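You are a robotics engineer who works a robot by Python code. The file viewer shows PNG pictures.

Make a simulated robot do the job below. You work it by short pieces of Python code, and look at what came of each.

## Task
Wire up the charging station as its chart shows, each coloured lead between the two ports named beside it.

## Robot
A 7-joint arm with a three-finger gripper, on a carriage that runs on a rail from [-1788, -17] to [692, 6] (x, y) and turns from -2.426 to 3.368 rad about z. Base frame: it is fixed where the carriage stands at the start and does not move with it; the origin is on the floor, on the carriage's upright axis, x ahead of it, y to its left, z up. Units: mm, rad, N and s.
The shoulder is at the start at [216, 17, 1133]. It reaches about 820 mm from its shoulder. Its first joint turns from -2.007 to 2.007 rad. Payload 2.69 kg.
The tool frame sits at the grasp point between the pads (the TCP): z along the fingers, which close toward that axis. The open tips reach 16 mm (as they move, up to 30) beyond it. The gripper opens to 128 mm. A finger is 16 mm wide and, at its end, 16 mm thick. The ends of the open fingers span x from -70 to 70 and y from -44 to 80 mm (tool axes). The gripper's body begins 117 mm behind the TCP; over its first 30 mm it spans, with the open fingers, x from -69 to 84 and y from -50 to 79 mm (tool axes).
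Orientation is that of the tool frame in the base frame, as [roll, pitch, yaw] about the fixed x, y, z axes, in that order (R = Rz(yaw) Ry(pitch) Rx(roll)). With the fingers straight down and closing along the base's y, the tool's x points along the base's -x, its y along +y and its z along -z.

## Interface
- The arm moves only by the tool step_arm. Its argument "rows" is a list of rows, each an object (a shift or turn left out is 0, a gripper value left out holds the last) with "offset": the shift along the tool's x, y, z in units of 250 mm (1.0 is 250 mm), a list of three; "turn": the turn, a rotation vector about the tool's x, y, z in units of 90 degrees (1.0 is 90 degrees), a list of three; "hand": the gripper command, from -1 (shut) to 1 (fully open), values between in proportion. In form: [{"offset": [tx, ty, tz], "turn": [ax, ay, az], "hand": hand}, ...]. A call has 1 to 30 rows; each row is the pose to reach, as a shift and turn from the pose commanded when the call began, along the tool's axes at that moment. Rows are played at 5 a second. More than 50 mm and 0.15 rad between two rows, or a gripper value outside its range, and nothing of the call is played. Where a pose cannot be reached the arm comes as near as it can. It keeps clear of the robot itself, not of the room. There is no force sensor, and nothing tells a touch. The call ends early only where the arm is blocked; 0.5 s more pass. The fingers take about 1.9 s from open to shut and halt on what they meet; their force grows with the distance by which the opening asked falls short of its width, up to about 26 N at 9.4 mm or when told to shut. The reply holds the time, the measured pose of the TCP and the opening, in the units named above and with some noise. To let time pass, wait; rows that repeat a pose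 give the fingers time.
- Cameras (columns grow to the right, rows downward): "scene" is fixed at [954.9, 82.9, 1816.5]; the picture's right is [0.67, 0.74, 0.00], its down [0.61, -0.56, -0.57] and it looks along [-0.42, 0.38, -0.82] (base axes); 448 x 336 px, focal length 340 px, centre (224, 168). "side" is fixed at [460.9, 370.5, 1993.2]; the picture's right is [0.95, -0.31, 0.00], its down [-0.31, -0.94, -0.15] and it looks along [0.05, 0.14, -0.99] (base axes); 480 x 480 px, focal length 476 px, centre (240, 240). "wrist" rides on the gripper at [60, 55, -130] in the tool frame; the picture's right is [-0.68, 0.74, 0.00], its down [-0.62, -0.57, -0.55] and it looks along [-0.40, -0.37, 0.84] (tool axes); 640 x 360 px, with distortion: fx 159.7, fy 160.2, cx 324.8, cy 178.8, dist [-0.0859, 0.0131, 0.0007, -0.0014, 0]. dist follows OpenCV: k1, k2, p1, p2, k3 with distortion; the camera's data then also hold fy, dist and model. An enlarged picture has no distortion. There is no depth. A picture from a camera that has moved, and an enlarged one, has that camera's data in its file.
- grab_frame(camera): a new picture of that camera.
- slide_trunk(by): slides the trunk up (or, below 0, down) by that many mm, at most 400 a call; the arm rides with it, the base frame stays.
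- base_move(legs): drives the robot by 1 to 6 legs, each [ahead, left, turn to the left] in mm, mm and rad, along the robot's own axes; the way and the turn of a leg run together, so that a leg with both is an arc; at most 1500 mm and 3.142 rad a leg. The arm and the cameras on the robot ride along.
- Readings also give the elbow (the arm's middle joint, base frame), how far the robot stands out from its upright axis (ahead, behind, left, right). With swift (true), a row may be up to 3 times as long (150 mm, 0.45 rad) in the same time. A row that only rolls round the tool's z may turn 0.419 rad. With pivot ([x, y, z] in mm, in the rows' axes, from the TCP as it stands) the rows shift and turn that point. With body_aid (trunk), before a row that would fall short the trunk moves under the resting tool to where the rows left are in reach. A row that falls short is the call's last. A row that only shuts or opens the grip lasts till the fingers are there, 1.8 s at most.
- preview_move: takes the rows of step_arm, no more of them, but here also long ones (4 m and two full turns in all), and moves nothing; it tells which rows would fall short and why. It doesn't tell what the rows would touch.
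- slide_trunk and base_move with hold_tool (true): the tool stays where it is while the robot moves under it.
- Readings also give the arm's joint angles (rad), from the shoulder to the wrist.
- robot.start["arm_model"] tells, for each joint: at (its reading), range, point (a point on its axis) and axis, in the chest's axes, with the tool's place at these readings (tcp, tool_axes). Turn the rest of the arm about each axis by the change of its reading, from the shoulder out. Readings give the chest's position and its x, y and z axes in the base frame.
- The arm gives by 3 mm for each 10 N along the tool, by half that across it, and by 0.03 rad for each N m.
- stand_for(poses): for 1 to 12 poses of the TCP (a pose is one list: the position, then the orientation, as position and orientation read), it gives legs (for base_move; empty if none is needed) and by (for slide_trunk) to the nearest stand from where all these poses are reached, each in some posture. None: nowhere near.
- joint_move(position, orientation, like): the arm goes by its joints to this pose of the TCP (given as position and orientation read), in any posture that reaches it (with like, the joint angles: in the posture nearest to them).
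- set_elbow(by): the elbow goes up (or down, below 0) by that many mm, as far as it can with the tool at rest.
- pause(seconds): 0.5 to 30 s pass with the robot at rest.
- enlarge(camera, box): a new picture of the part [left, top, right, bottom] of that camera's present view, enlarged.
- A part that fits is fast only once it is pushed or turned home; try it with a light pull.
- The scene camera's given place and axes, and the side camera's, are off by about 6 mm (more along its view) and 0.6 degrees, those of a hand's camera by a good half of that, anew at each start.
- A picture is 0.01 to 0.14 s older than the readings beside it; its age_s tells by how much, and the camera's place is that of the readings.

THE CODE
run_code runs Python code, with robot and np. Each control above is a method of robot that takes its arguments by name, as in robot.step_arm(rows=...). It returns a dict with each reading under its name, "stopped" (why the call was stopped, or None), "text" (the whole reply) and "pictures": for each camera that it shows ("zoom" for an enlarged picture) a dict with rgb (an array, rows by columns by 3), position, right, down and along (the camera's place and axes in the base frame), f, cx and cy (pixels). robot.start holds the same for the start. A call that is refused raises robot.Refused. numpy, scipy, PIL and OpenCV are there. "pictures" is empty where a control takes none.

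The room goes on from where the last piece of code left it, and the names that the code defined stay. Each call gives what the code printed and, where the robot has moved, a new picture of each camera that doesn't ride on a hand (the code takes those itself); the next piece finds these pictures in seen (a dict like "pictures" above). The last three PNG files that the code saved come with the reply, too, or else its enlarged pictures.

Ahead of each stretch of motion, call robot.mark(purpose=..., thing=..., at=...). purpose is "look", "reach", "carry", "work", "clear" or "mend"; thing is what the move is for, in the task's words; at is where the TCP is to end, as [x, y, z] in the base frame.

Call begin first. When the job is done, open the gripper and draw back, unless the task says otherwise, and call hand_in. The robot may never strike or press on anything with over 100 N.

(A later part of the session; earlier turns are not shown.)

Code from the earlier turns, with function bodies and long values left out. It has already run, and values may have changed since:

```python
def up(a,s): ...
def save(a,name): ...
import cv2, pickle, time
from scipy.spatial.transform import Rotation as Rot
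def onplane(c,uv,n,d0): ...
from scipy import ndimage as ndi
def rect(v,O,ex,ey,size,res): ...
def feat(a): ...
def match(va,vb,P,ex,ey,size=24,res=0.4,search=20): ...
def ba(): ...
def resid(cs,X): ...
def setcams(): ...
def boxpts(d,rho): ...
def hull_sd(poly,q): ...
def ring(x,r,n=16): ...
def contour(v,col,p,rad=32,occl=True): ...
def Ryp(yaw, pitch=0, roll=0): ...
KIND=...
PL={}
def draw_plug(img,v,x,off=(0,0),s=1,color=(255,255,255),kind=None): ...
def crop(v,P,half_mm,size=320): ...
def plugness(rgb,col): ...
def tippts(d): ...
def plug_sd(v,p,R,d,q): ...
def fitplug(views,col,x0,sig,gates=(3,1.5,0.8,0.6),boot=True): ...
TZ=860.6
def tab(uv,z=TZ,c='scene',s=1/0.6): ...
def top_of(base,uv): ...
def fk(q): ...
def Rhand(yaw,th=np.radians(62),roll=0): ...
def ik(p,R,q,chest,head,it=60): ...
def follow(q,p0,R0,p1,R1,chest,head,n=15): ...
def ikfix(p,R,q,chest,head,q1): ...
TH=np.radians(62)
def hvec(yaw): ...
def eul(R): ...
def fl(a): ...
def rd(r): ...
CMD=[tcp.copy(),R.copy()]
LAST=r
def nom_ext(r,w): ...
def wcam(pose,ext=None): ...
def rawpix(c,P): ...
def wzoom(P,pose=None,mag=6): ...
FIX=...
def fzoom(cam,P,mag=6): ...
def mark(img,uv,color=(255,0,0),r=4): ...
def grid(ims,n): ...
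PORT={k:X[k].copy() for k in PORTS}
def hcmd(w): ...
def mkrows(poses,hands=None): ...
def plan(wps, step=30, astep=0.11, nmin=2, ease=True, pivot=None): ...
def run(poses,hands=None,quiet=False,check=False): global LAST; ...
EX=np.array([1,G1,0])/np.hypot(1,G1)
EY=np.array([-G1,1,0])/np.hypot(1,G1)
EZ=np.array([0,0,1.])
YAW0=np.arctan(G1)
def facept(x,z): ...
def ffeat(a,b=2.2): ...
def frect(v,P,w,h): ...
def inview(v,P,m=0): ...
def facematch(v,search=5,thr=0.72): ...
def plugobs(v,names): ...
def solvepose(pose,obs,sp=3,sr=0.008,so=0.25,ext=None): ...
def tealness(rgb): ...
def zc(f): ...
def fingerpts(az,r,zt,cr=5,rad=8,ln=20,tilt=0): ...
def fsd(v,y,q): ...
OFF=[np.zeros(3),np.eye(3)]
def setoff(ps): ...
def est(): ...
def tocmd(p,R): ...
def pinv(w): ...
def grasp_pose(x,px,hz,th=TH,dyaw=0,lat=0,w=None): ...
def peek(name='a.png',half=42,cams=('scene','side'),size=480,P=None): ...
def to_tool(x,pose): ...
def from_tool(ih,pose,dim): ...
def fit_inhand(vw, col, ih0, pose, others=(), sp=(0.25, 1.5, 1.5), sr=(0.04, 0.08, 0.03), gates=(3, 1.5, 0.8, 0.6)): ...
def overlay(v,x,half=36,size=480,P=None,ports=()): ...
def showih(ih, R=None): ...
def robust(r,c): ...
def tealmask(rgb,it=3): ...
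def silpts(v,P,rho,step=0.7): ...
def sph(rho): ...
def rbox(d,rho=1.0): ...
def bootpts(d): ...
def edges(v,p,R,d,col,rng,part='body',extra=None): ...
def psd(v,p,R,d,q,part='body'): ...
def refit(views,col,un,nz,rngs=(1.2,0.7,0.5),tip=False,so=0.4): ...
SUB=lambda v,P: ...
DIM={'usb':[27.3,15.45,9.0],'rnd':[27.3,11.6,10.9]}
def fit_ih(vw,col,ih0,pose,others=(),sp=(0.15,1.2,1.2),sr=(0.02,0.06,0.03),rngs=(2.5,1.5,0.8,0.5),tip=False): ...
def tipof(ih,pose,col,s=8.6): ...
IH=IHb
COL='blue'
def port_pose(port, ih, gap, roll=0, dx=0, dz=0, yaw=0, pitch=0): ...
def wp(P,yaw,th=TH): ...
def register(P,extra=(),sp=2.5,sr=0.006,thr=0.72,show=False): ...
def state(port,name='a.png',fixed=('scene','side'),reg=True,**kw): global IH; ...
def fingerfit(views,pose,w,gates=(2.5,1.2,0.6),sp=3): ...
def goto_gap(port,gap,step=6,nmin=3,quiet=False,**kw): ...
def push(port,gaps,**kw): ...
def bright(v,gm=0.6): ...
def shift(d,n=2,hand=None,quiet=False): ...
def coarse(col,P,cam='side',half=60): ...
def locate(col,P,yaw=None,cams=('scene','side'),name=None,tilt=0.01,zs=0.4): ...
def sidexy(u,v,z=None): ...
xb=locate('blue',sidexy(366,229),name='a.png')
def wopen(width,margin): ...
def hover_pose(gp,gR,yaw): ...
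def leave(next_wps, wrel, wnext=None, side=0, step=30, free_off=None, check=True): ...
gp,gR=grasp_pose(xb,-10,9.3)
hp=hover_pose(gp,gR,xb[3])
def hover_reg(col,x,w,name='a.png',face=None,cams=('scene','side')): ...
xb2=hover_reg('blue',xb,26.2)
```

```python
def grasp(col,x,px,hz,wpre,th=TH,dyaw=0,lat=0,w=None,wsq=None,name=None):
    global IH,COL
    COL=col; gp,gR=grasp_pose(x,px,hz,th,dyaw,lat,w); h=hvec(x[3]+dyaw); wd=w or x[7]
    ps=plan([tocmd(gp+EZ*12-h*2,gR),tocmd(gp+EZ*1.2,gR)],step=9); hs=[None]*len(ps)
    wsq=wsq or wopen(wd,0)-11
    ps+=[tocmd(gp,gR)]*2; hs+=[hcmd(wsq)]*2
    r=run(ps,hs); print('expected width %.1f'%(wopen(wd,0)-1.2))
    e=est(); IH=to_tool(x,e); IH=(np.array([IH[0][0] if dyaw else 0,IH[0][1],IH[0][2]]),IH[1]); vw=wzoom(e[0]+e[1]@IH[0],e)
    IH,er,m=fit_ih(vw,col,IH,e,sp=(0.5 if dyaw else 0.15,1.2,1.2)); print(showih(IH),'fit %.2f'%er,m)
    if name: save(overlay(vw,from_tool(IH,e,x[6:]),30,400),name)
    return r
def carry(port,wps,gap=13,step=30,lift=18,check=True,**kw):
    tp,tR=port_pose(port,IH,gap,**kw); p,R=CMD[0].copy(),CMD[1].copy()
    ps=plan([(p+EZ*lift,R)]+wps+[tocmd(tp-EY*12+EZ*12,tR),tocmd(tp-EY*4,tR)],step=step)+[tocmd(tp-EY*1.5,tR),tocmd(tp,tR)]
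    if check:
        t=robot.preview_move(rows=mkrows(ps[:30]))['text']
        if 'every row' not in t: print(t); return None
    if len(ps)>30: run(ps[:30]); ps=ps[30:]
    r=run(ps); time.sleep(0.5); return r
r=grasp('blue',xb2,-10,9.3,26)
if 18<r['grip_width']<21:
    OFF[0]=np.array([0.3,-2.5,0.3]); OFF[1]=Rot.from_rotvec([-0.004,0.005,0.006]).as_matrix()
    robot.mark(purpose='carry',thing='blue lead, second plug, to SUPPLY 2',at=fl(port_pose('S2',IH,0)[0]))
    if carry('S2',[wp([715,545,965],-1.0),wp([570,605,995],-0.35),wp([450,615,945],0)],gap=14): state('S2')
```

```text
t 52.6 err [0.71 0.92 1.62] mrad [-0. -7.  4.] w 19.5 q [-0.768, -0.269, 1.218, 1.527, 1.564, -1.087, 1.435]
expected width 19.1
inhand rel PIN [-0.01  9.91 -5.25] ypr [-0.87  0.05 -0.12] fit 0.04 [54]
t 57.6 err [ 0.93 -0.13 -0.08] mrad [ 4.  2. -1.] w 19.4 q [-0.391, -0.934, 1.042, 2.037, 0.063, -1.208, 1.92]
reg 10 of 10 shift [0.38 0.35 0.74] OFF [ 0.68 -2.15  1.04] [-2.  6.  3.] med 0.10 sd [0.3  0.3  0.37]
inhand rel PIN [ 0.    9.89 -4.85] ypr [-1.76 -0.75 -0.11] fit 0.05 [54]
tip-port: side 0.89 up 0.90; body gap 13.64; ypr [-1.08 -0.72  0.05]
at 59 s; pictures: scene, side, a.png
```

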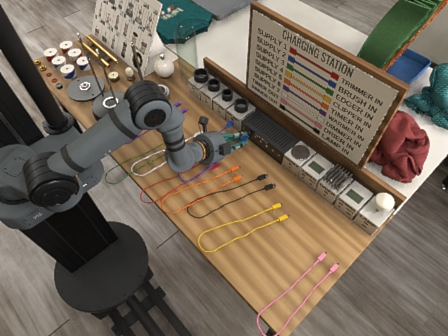

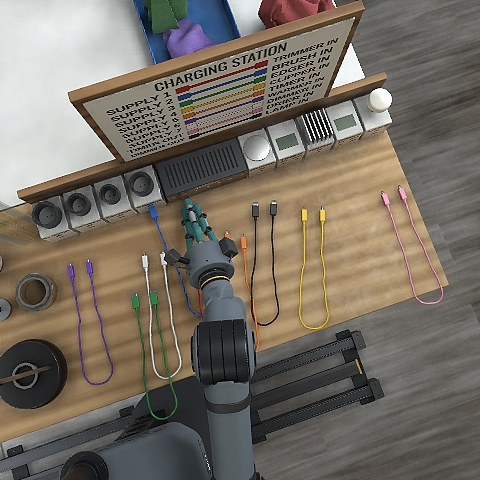

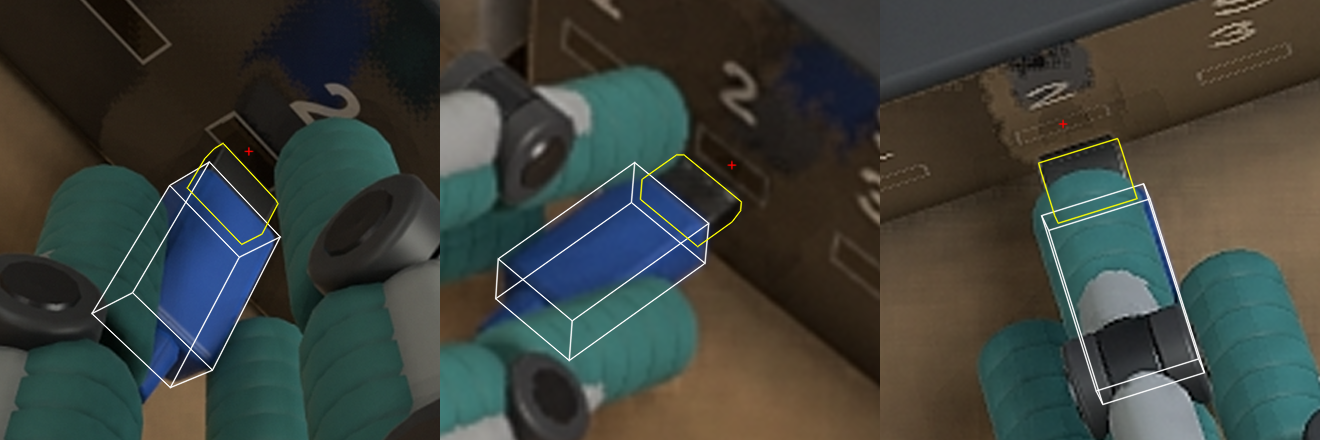

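```python
def insert(port,start=None,home=-6.0,name='a.png',**kw):
    global FREE
    robot.mark(purpose='work',thing='%s lead, plug into %s'%(COL,PNAME[port]),at=fl(port_pose(port,IH,0,**kw)[0]))
    FREE=[OFF[0].copy(),OFF[1].copy()]; ih0=IH
    g0=8.6-(tipof(IH,est(),COL)-PORT[port])@EY
    gaps=[gg for gg in (11,9.6) if gg<g0-1]+[8.4,6.5,4.5,3]
    push(port,gaps,**kw); time.sleep(0.3)
    d=state(port,name=None,sr=(0.02,0.1,0.05)); gap=8.6-d@EY
    if gap>7.6 or np.hypot(d@EX,d[2])>1.3:
        print('NOT ENTERED'); state(port,name=name,reg=False); return False
    OFF[0]=OFF[0]-EY*(3-home)*0.3
    shift(EY*(3-home),4); time.sleep(0.6)
    d=state(port,name=name,sr=(0.02,0.1,0.05)); return 8.6-d@EY
def pull(port,amount=2.2,name=None):
    lag=-(OFF[0]-FREE[0])@EY; s=lag+amount; OFF[0]=OFF[0]+EY*s
    shift(-EY*s,3); time.sleep(0.4); d=state(port,name=name); return 8.6-d@EY
PNAME={'CLIPPER':'CLIPPER IN','TRIMMER':'TRIMMER IN','EDGER':'EDGER IN','BRUSH':'BRUSH IN','WARMER':'WARMER IN','TIMERIN':'TIMER IN','TIMEROUT':'TIMER OUT','DRIER':'DRIER IN','DIMIN':'DIMMER IN','DIMOUT':'DIMMER OUT','LAMP':'LAMP IN'}
PNAME.update({'S%d'%i:'SUPPLY %d'%i for i in range(1,8)})
gp_=insert('S2',dx=0.15)
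if gp_ is not False and gp_<0.7: print('after pull',pull('S2',name='b.png'))
```

```text
t 60.5 err [ 0.22 -2.58 -0.68] mrad [-4. -4. -4.] w 19.4 q [-0.4, -0.916, 1.054, 2.0, 0.026, -1.182, 1.916]
reg 8 of 8 shift [-0.05 -3.31 -0.19] OFF [ 0.63 -5.46  0.85] [-4.  4.  1.] med 0.13 sd [0.26 0.32 0.37]
inhand rel PIN [-0.01 10.17 -4.61] ypr [-1.65 -0.81 -0.05] fit 0.03 [52]
tip-port: side 0.10 up -0.03; body gap 6.06; ypr [ 0.04 -0.12 -0.03]
t 62.7 err [ 1.62 -7.28  0.52] mrad [-9. -4. -6.] w 19.4 q [-0.414, -0.906, 1.059, 1.976, 0.019, -1.155, 1.915]
reg 8 of 8 shift [ 0.42 -0.22 -0.01] OFF [ 1.09 -8.38  0.84] [-6.  7. -1.] med 0.12 sd [0.24 0.3  0.34]
inhand rel PIN [-0.02 10.42 -4.62] ypr [-1.35  0.99 -0.24] fit 0.03 [51]
tip-port: side 0.42 up 0.57; body gap -0.21; ypr [ 0.19  1.57 -0.03]
t 65.5 err [1.72 0.95 0.12] mrad [ 3.  2. -4.] w 19.4 q [-0.403, -0.911, 1.063, 1.979, 0.019, -1.18, 1.923]
reg 8 of 8 shift [-0.05 -0.23 -0.06] OFF [ 0.94 -0.17  0.78] [-5.  6. -1.] med 0.12 sd [0.24 0.3  0.34]
inhand rel PIN [-0.02 10.14 -4.39] ypr [-1.34  1.36 -0.32] fit 0.03 [54]
tip-port: side 0.40 up 0.90; body gap 0.28; ypr [ 0.21  1.97 -0.17]
after pull 0.28057394024227733
at 67 s; pictures: scene, side, a.png, b.png
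```

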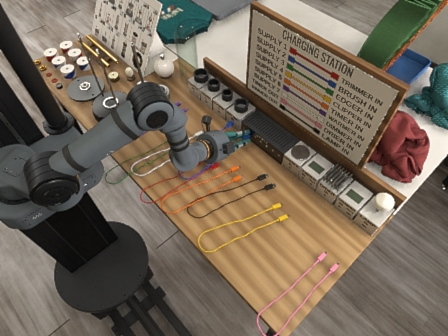

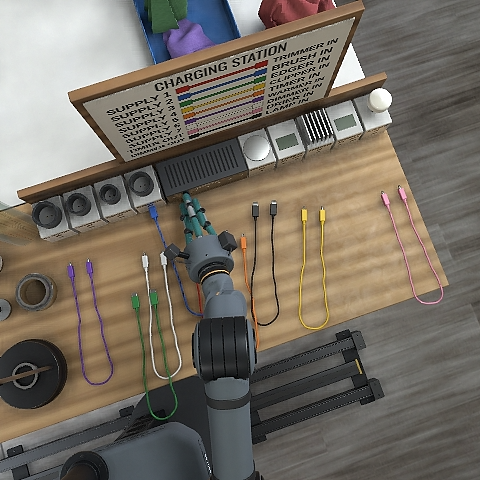

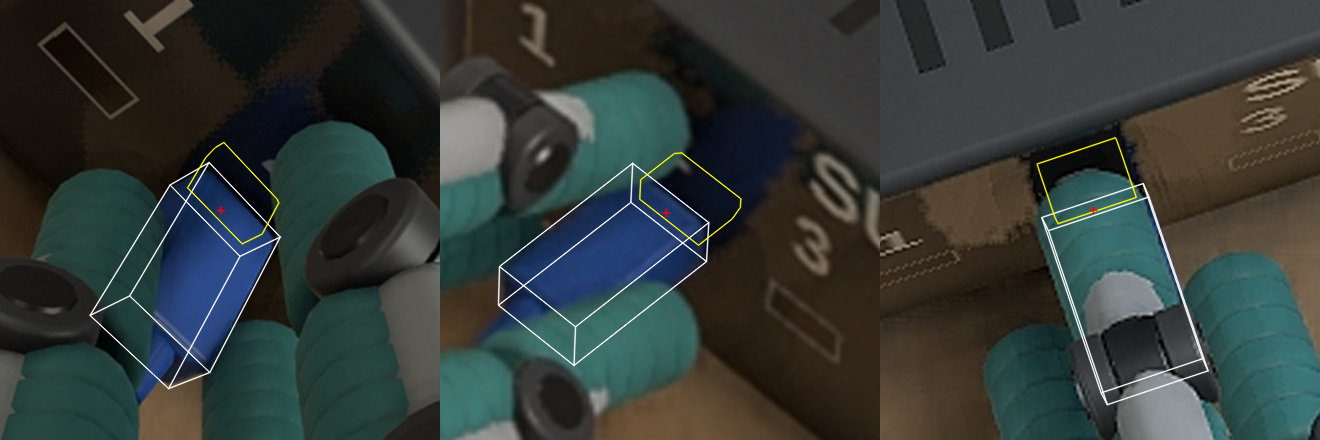

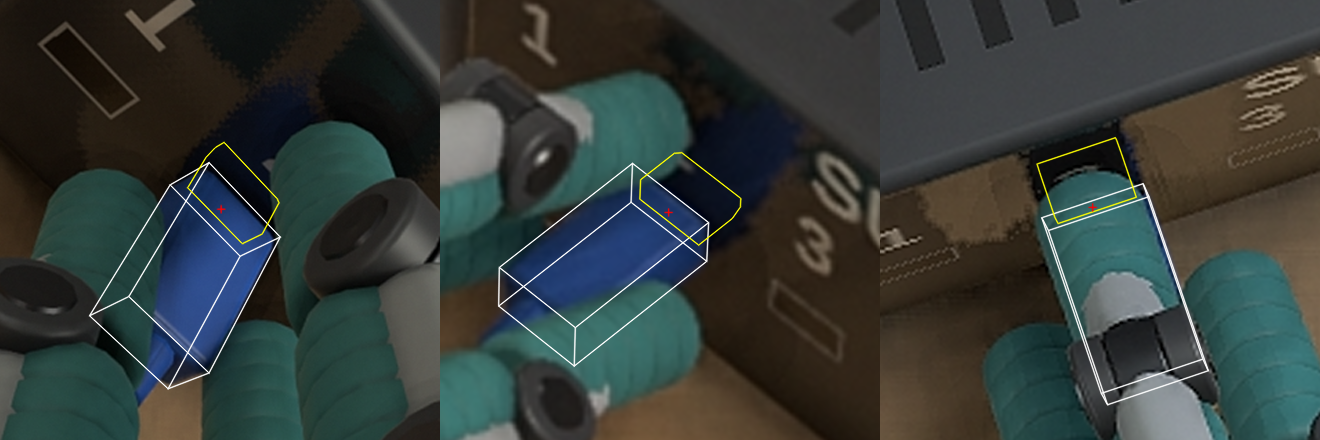

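```python
def base(dx):
    global LAST
    r=robot.base_move(legs=[[float(dx),float(dx)*0.0093,0]]); 
    x0=np.array(LAST['robot x, y, heading']); x1=np.array(r['robot x, y, heading']); LAST=r
    if r['stopped']: print(r['text'])
    p,R=rd(r); Rz=Rot.from_euler('z',x1[2]-x0[2]).as_matrix(); pred=Rz@(CMD[0]-[x0[0],x0[1],0])+[x1[0],x1[1],0]
    print('base',x1,'read-pred',p-pred,'t',r['time']); CMD[0]=(p+pred)/2; CMD[1]=Rz@CMD[1]
    return r
xk=PL['blackR'].copy(); xk[:3]=[617.7,573.4,TZ+4.5]; xk[6:]=DIM['usb']
gp,gR=grasp_pose(xk,-10,9.3); hp=hover_pose(gp,gR,xk[3])
OFF[0]=np.array([-0.5,-2,0.7]); OFF[1]=Rot.from_rotvec([-0.002,0.004,0.003]).as_matrix()
robot.mark(purpose='reach',thing='black lead, first plug',at=fl(gp))
p,R=tocmd(*hp)
r=leave([(p+[-215,0,45],R)],26)
base(215)
```

```text
t 69.7 err [0.9  0.19 0.16] mrad [ 4.  2. -5.] w 26.0 q [-0.426, -1.422, 0.817, 2.388, 1.033, -1.342, 1.99]
base [367.3   3.9   0. ] read-pred [-0.57  1.04  1.46] t 71.7
at 72 s; pictures: scene, side
```

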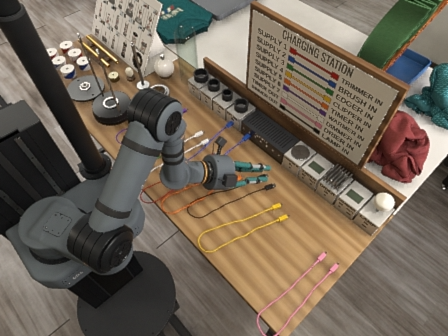

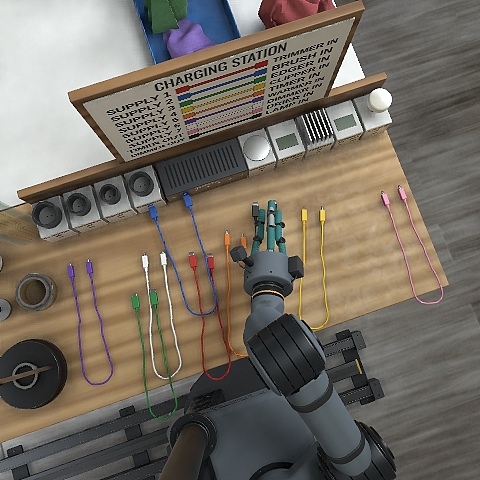

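```python
run(plan([tocmd(*hp)],step=15))
xk2=hover_reg('black',xk,26,face=facept(600,886))
```

```text
t 73.2 err [ 0.9  -0.01 -0.74] mrad [ 3. -3. -4.] w 26.0 q [-0.382, -1.464, 0.998, 2.3, 1.04, -1.438, 2.084]
reg 23 of 23 shift [-0.83  0.91  0.34] OFF [-1.33 -1.09  1.04] [-2.  0. -1.] med 0.21 sd [0.37 0.2  0.6 ]
fingers [-0.27  0.28 -0.69] [92, 164]
plug by wrist - by fixed [-0.29 -0.48 -0.  ] yaw 0.16 fit 0.03 [38]
OFF [-1.6  -0.81  0.35]
at 73 s; pictures: scene, side, a.png
```

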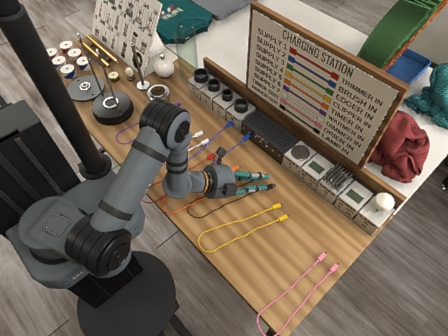

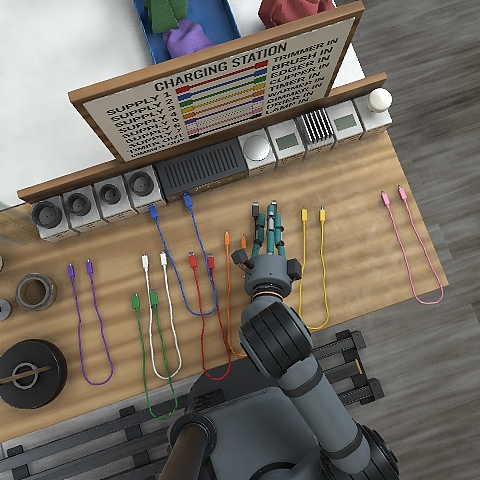

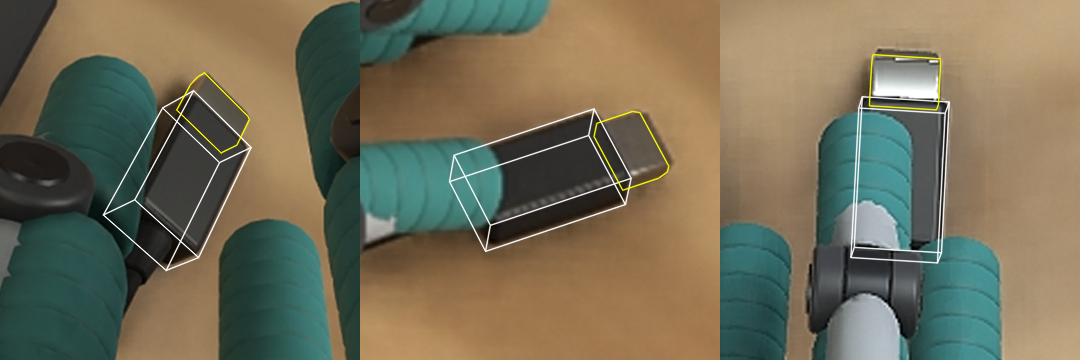

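```python
r=grasp('black',xk2,-10,9.3,26,name='b.png')
if 18<r['grip_width']<21:
    OFF[0]=np.array([-2.,-1.,0.3]); OFF[1]=Rot.from_rotvec([-0.002,0.003,0.002]).as_matrix()
    robot.mark(purpose='carry',thing='black lead, first plug, to LAMP IN',at=fl(port_pose('LAMP',IH,0)[0]))
    if carry('LAMP',[wp([660,575,955],-0.35),wp([790,595,985],-0.25),wp([890,615,945],-0.05)],gap=14): state('LAMP')
```

```text
t 74.6 err [-1.08  0.33  1.41] mrad [ 3. -7. -2.] w 19.9 q [-0.361, -1.417, 1.082, 2.22, 0.974, -1.452, 2.08]
expected width 19.1
inhand rel PIN [-0.03  9.68 -6.24] ypr [ 0.18  0.17 -0.14] fit 0.03 [26]
t 78.8 err [0.01 0.62 0.96] mrad [-4. -2. -5.] w 19.4 q [-0.344, -0.408, 1.297, 1.138, -1.119, -0.84, 2.587]
reg 12 of 12 shift [-1.08  0.84  0.4 ] OFF [-3.08 -0.16  0.7 ] [-4.  2. -0.] med 0.08 sd [0.26 0.32 0.34]
inhand rel PIN [-0.03 10.21 -6.38] ypr [-0.27 -1.29 -0.33] fit 0.04 [37]
tip-port: side -0.78 up -0.41; body gap 12.68; ypr [-0.57 -1.6  -0.25]
at 80 s; pictures: scene, side, b.png, a.png
```

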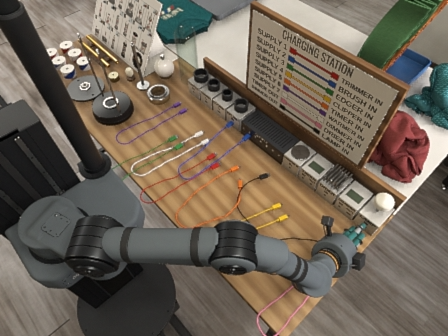

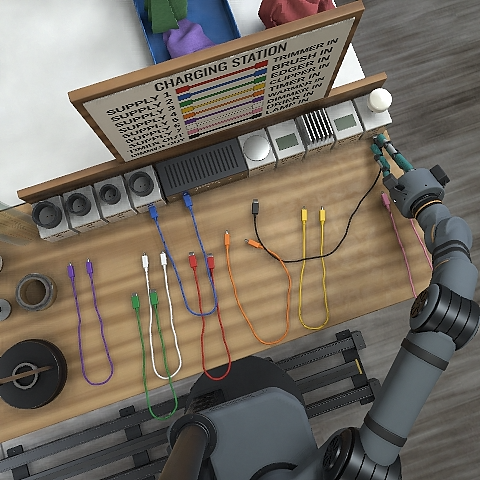

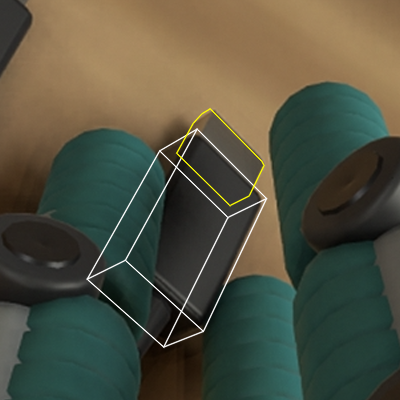

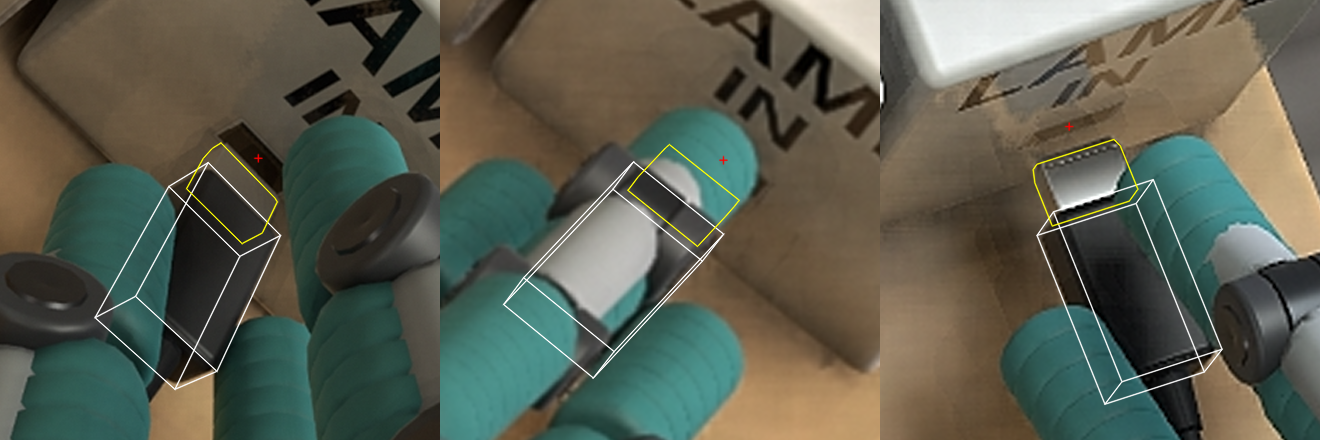

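```python
gp_=insert('LAMP',dx=0.0,name=None)
if gp_ is not False and gp_<0.7: print('after pull',pull('LAMP',name='a.png'))
else: state('LAMP')
```

```text
t 81.8 err [ 1.06 -2.49  0.78] mrad [ 3. -0.  3.] w 19.4 q [-0.36, -0.382, 1.344, 1.068, -1.126, -0.885, 2.621]
reg 10 of 10 shift [-0.07 -3.46  0.75] OFF [-3.15 -3.61  1.45] [-5.  1.  3.] med 0.05 sd [0.26 0.38 0.36]
inhand rel PIN [-0.03 10.03 -6.48] ypr [-0.15 -3.93 -0.63] fit 0.02 [37]
tip-port: side -0.26 up -0.42; body gap 6.68; ypr [ 0.29 -2.68 -0.37]
t 84.0 err [ 1.97 -3.99  0.38] mrad [-0.  1.  3.] w 19.4 q [-0.382, -0.361, 1.356, 1.03, -1.157, -0.873, 2.658]
reg 9 of 9 shift [ 0.57  0.02 -0.04] OFF [-2.55 -6.29  1.41] [-6.  1.  3.] med 0.05 sd [0.23 0.48 0.41]
inhand rel PIN [-0.04 10.37 -6.76] ypr [-0.26 -3.86 -0.57] fit 0.03 [21]
tip-port: side 0.32 up -0.73; body gap 0.03; ypr [ 0.17 -2.65 -0.28]
t 86.0 err [1.57 4.35 0.08] mrad [ 5. -2. -3.] w 19.4 q [-0.367, -0.38, 1.347, 1.058, -1.115, -0.874, 2.616]
reg 9 of 9 shift [-0.14  0.15 -0.29] OFF [-2.8   2.2   1.12] [-4.  2.  1.] med 0.06 sd [0.24 0.48 0.41]
inhand rel PIN [-0.03 10.09 -6.57] ypr [-0.27 -4.21 -0.55] fit 0.03 [22]
tip-port: side 0.28 up -0.88; body gap 0.12; ypr [ 0.06 -2.88 -0.24]
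after pull 0.11557133409341169
at 87 s; pictures: scene, side, a.png
```

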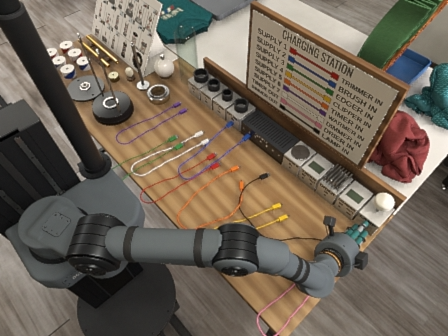

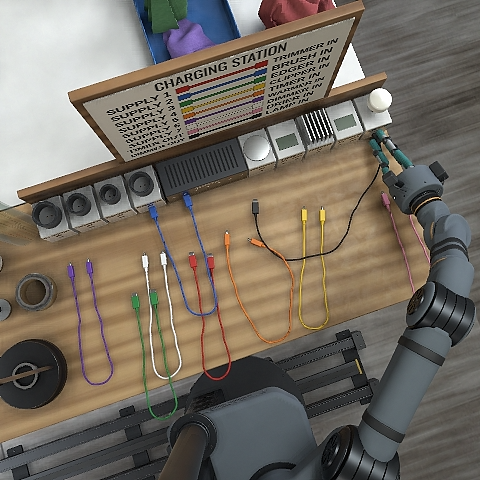

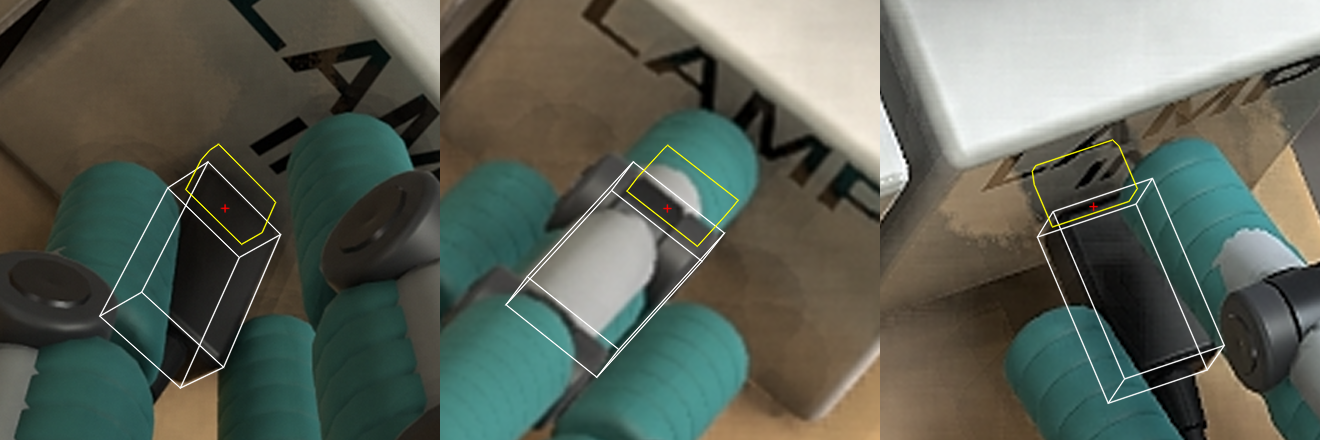

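```python
xk=locate('black',sidexy(256,207),name='a.png')
P=np.array([600,500,TZ]); save(grid([up(fzoom('side',P,3.5)['rgb'],1.4),up(fzoom('scene',P,3.5)['rgb'],1.6)],2),'b.png')
```

```text
black at [577.27 590.41 865.76] ypr [-16.19  -0.32   0.01] fit 0.08 [40, 91]
at 91 s; pictures: a.png, b.png
```

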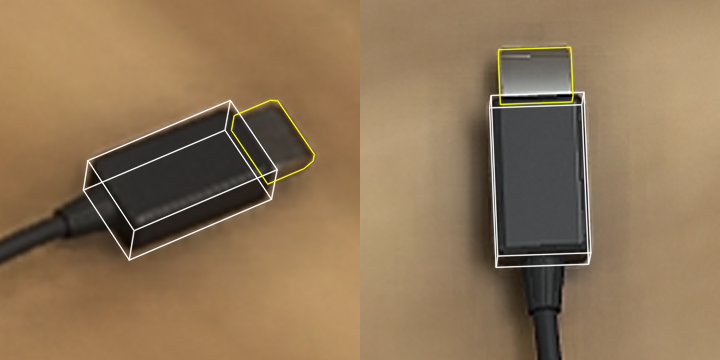

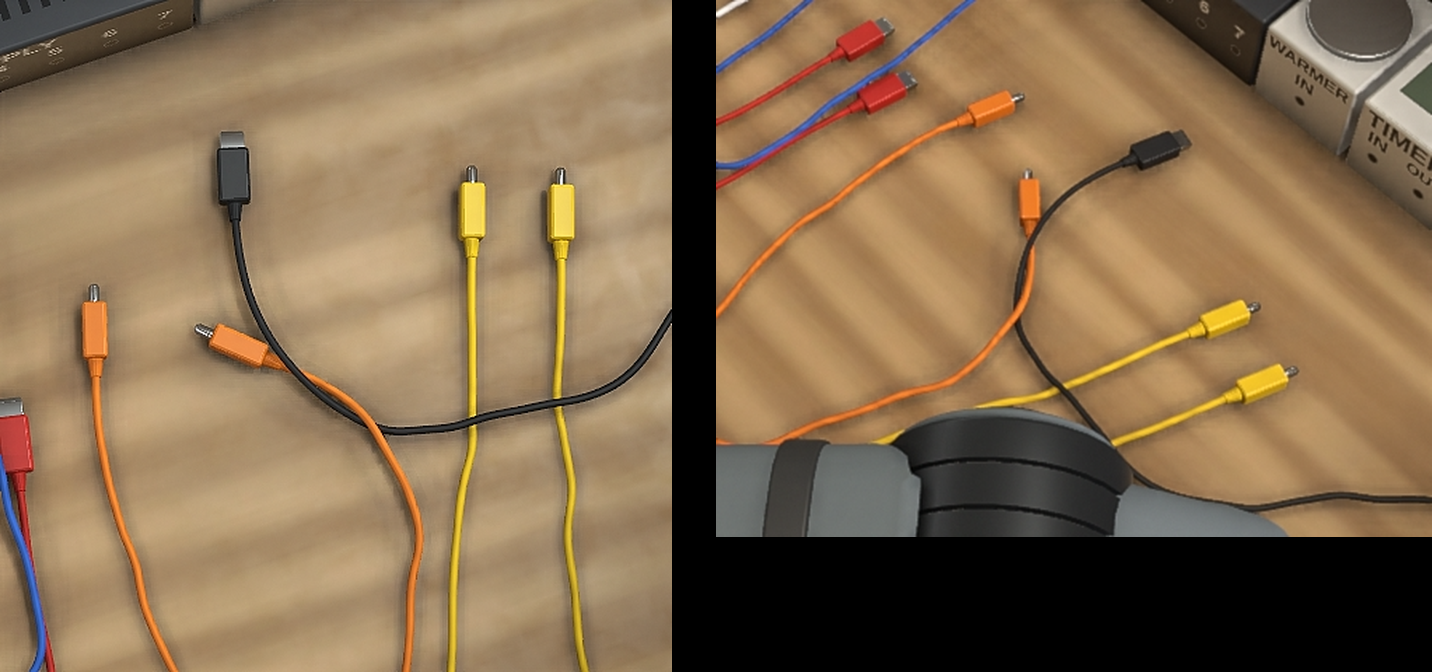

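```python
xk[2]=TZ+4.5; xk[4:6]=0; xk[:2]-=0.3*hvec(xk[3])[:2]
gp,gR=grasp_pose(xk,-10,9.3); hp=hover_pose(gp,gR,xk[3])
OFF[0]=np.array([-1.6,-0.8,0.35]); OFF[1]=Rot.from_rotvec([-0.002,0.0,-0.001]).as_matrix()
robot.mark(purpose='reach',thing='black lead, second plug',at=fl(gp))
r=leave([wp([760,590,945],-0.12),wp([595,568,920],-0.27),tocmd(*hp)],26)
xk2=hover_reg('black',xk,26,face=facept(570,886))
```

```text
t 95.8 err [ 0.78 -0.82  0.11] mrad [ 3. -2.  5.] w 26.1 q [-0.351, -1.529, 1.011, 2.246, 0.96, -1.403, 2.04]
reg 23 of 23 shift [ 0.66 -0.92  0.58] OFF [-0.94 -1.72  0.93] [-0.  1.  6.] med 0.21 sd [0.4  0.26 0.55]
fingers [-0.39  0.1  -0.55] [88, 160]
plug by wrist - by fixed [ 0.36 -0.04  0.  ] yaw 1.45 fit 0.06 [46]
OFF [-1.33 -1.62  0.37]
at 96 s; pictures: scene, side, a.png
```

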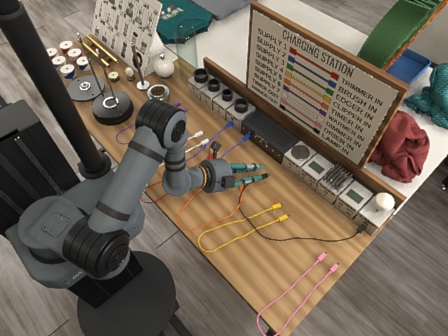

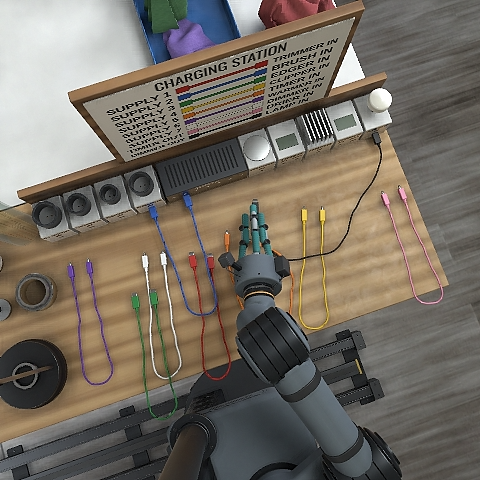

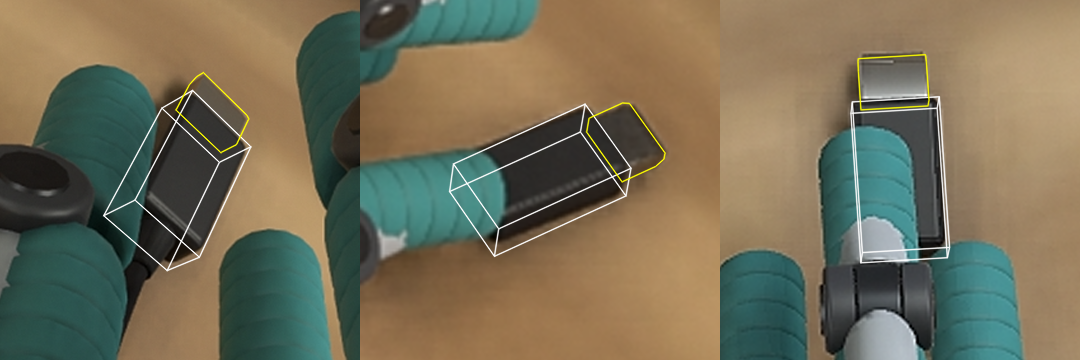

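```python
xk2[3]=(xk2[3]+xk[3])/2
r=grasp('black',xk2,-9.7,9.3,26)
if 18<r['grip_width']<21:
    OFF[0]=np.array([-2.7,-0.3,0.7]); OFF[1]=Rot.from_rotvec([-0.004,0.002,0.0]).as_matrix()
    robot.mark(purpose='carry',thing='black lead, second plug, to DIMMER OUT',at=fl(port_pose('DIMOUT',IH,0)[0]))
    if carry('DIMOUT',[wp([600,570,965],-0.25),wp([720,580,1010],-0.15),wp([835,610,955],-0.03)],gap=14): state('DIMOUT')
```

```text
t 97.5 err [-0.45 -0.75  0.53] mrad [ 6. -2. -4.] w 19.5 q [-0.358, -1.463, 1.098, 2.159, 0.908, -1.41, 2.037]
expected width 19.1
inhand rel PIN [-0.02 10.1  -5.1 ] ypr [ 2.11 -3.14 -0.1 ] fit 0.05 [36]
t 101.5 err [0.06 1.21 0.31] mrad [-0.  1.  2.] w 19.4 q [-0.23, -0.641, 1.237, 1.421, -0.672, -0.927, 2.236]
reg 16 of 16 shift [-0.64 -0.19  0.26] OFF [-3.34 -0.49  0.96] [-4.  0.  2.] med 0.08 sd [0.25 0.26 0.31]
inhand rel PIN [-0.03 10.54 -5.32] ypr [ 2.25 -3.62 -0.06] fit 0.07 [37]
tip-port: side -0.77 up -0.13; body gap 13.73; ypr [ 0.28 -0.49 -0.05]
at 103 s; pictures: scene, side, a.png
```

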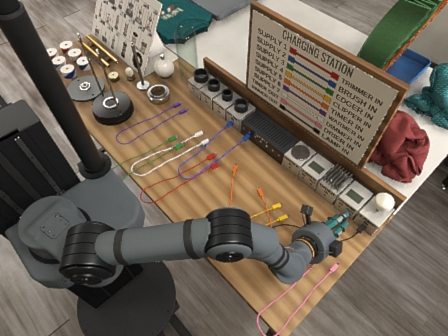

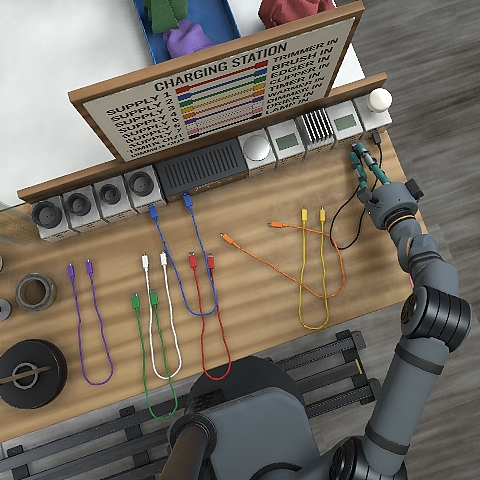

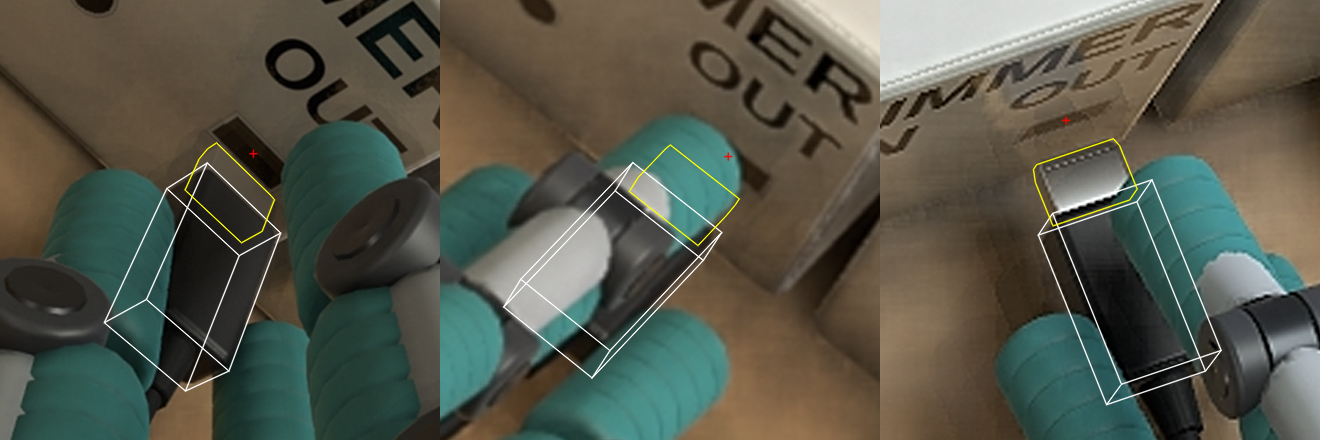

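```python
def refine(cams=('side',),**kw):
    global IH
    e=est(); P=e[0]+e[1]@IH[0]; vw=wzoom(P+e[1]@IH[1][:,0]*8,e)
    IH,er,m=fit_ih(vw,COL,IH,e,[fzoom(c,P) for c in cams],**kw); print('refined',showih(IH),'fit %.2f'%er,m)
refine()
gp_=insert('DIMOUT',dx=0.0,dz=0.1,name=None)
if gp_ is not False and gp_<0.7: print('after pull',pull('DIMOUT',name='a.png'))
else: state('DIMOUT')
P=np.array([680,480,TZ]); save(up(fzoom('side',P,3)['rgb'],1.8),'b.png')
```

```text
refined inhand rel PIN [-0.   10.35 -5.06] ypr [ 1.54 -4.03 -0.04] fit 0.08 [37, 13]
t 106.7 err [-0.46 -2.39 -0.76] mrad [-0.  2. -6.] w 19.4 q [-0.246, -0.628, 1.262, 1.382, -0.674, -0.932, 2.251]
reg 11 of 11 shift [ 0.7  -3.47 -0.08] OFF [-2.64 -3.96  0.88] [-5.  4. -3.] med 0.07 sd [0.25 0.31 0.32]
inhand rel PIN [ 0.01 10.15 -4.71] ypr [ 2.77 -4.83 -0.14] fit 0.06 [39]
tip-port: side 0.35 up 0.02; body gap 6.72; ypr [ 0.93 -0.82  0.04]
t 108.9 err [-0.86 -4.49  0.64] mrad [-4.  2. -3.] w 19.4 q [-0.265, -0.613, 1.272, 1.351, -0.695, -0.916, 2.271]
reg 13 of 13 shift [-0.35  0.41 -0.1 ] OFF [-2.95 -6.25  0.78] [-5.  4. -2.] med 0.05 sd [0.19 0.27 0.28]
inhand rel PIN [ 0.01 10.   -4.93] ypr [ 0.7  -3.61 -0.26] fit 0.08 [22]
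tip-port: side 0.80 up 0.14; body gap 0.15; ypr [-1.12  0.36  0.08]
t 111.0 err [-1.15  3.27  0.34] mrad [ 5. -1. -6.] w 19.4 q [-0.257, -0.623, 1.271, 1.363, -0.67, -0.93, 2.253]
reg 11 of 11 shift [-0.12 -0.21 -0.12] OFF [-3.17  1.51  0.66] [-4.  2. -3.] med 0.07 sd [0.21 0.29 0.29]
inhand rel PIN [ 0.01 10.06 -4.96] ypr [ 0.37 -3.86 -0.3 ] fit 0.09 [18]
tip-port: side 0.88 up -0.03; body gap 0.27; ypr [-1.48  0.2  -0.07]
after pull 0.26856890521692733
at 113 s; pictures: scene, side, a.png, b.png
```

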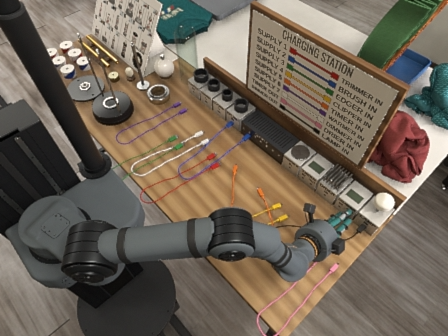

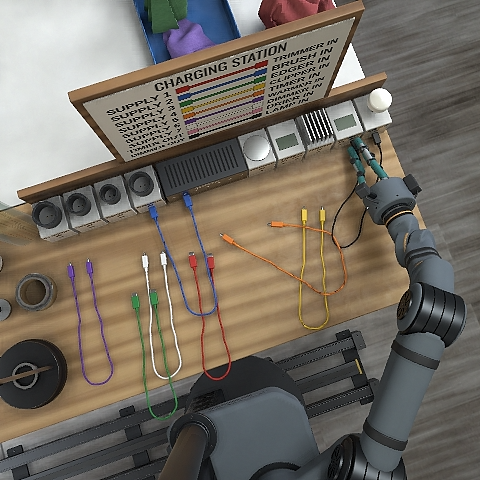

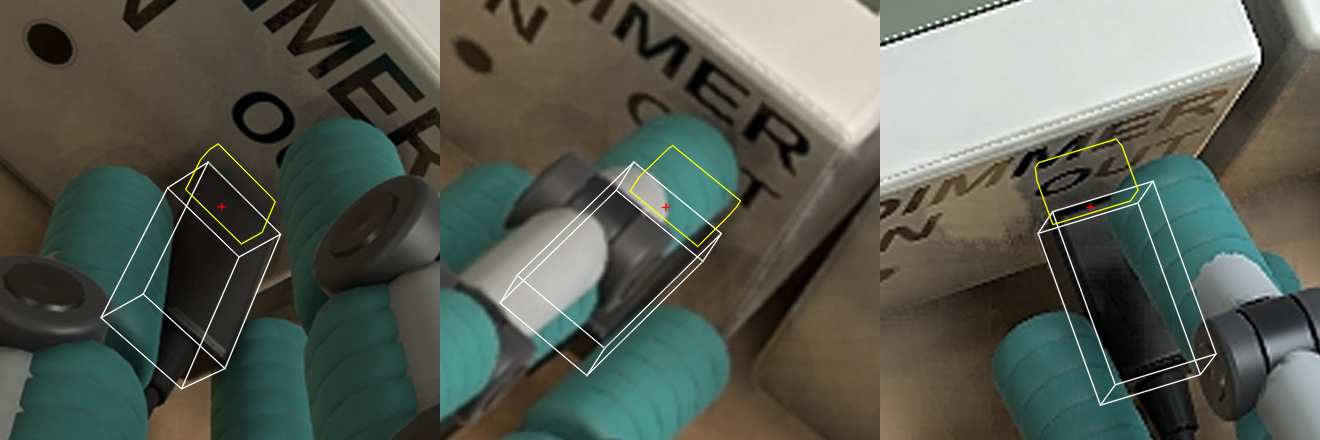

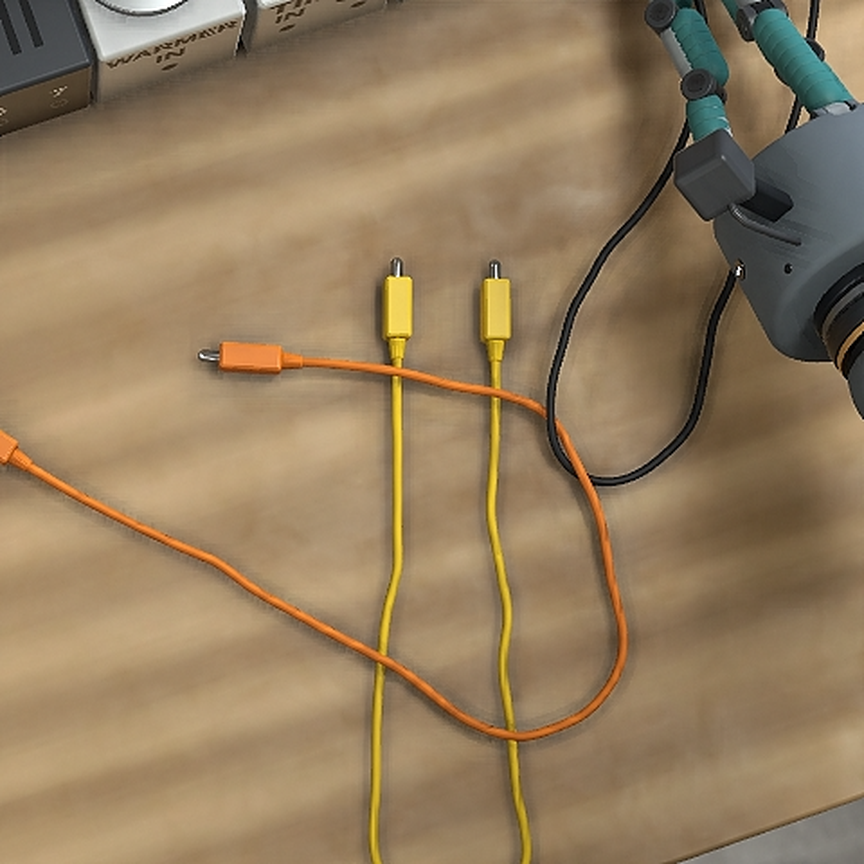

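```python
ims=[]
for P in ([420,505,TZ+5],[270,470,TZ+5]):
    P=np.array(P,float)
    for c in ('side','scene'): ims.append(crop(fzoom(c,P),P,62,560)['rgb'])
save(grid(ims,2),'a.png')
xs=locate('blue',PORT['S2']-EY*13.8,YAW0,zs=30,tilt=0.05) if False else None
def seated(col,port,cams=('scene','side'),roll=0):
    d=np.array(DIM[KIND[col]],float); P=PORT[port]-EY*(d[0]/2+0.2); vs=[SUB(fzoom(c,P),P) for c in cams]
    un=lambda z:(P+z[:3]*[0.6,1.5,0.6],Ryp(YAW0+z[3]*.04,z[4]*.04,roll+z[5]*.06),d)
    z,e,m,E=refit(vs,col,un,6,(2,1.2,0.7,0.5)); x=np.r_[un(z)[0],YAW0+z[3]*.04,z[4]*.04,roll+z[5]*.06,d]
    f=x[:3]+Ryp(*x[3:6])[:,0]*d[0]/2-PORT[port]; print(port,col,'front: side %.2f up %.2f gap %.2f'%(f@EX,f[2],-f@EY),'ypr',np.degrees(x[3:6]-[YAW0,0,0]),'fit %.2f'%e,m); return x,vs
xS2,vs=seated('blue','S2'); xB,vs2=seated('blue','BRUSH')
save(grid([overlay(v,xS2,30,300) for v in vs]+[overlay(v,xB,30,300) for v in vs2],4),'b.png')
```

```text
S2 blue front: side 0.23 up -0.34 gap -0.27 ypr [-0.39  1.84 -2.49] fit 0.08 [82, 81]
BRUSH blue front: side -0.16 up -0.01 gap -0.15 ypr [ 0.03  0.83 -2.83] fit 0.06 [97, 99]
at 117 s; pictures: a.png, b.png
```

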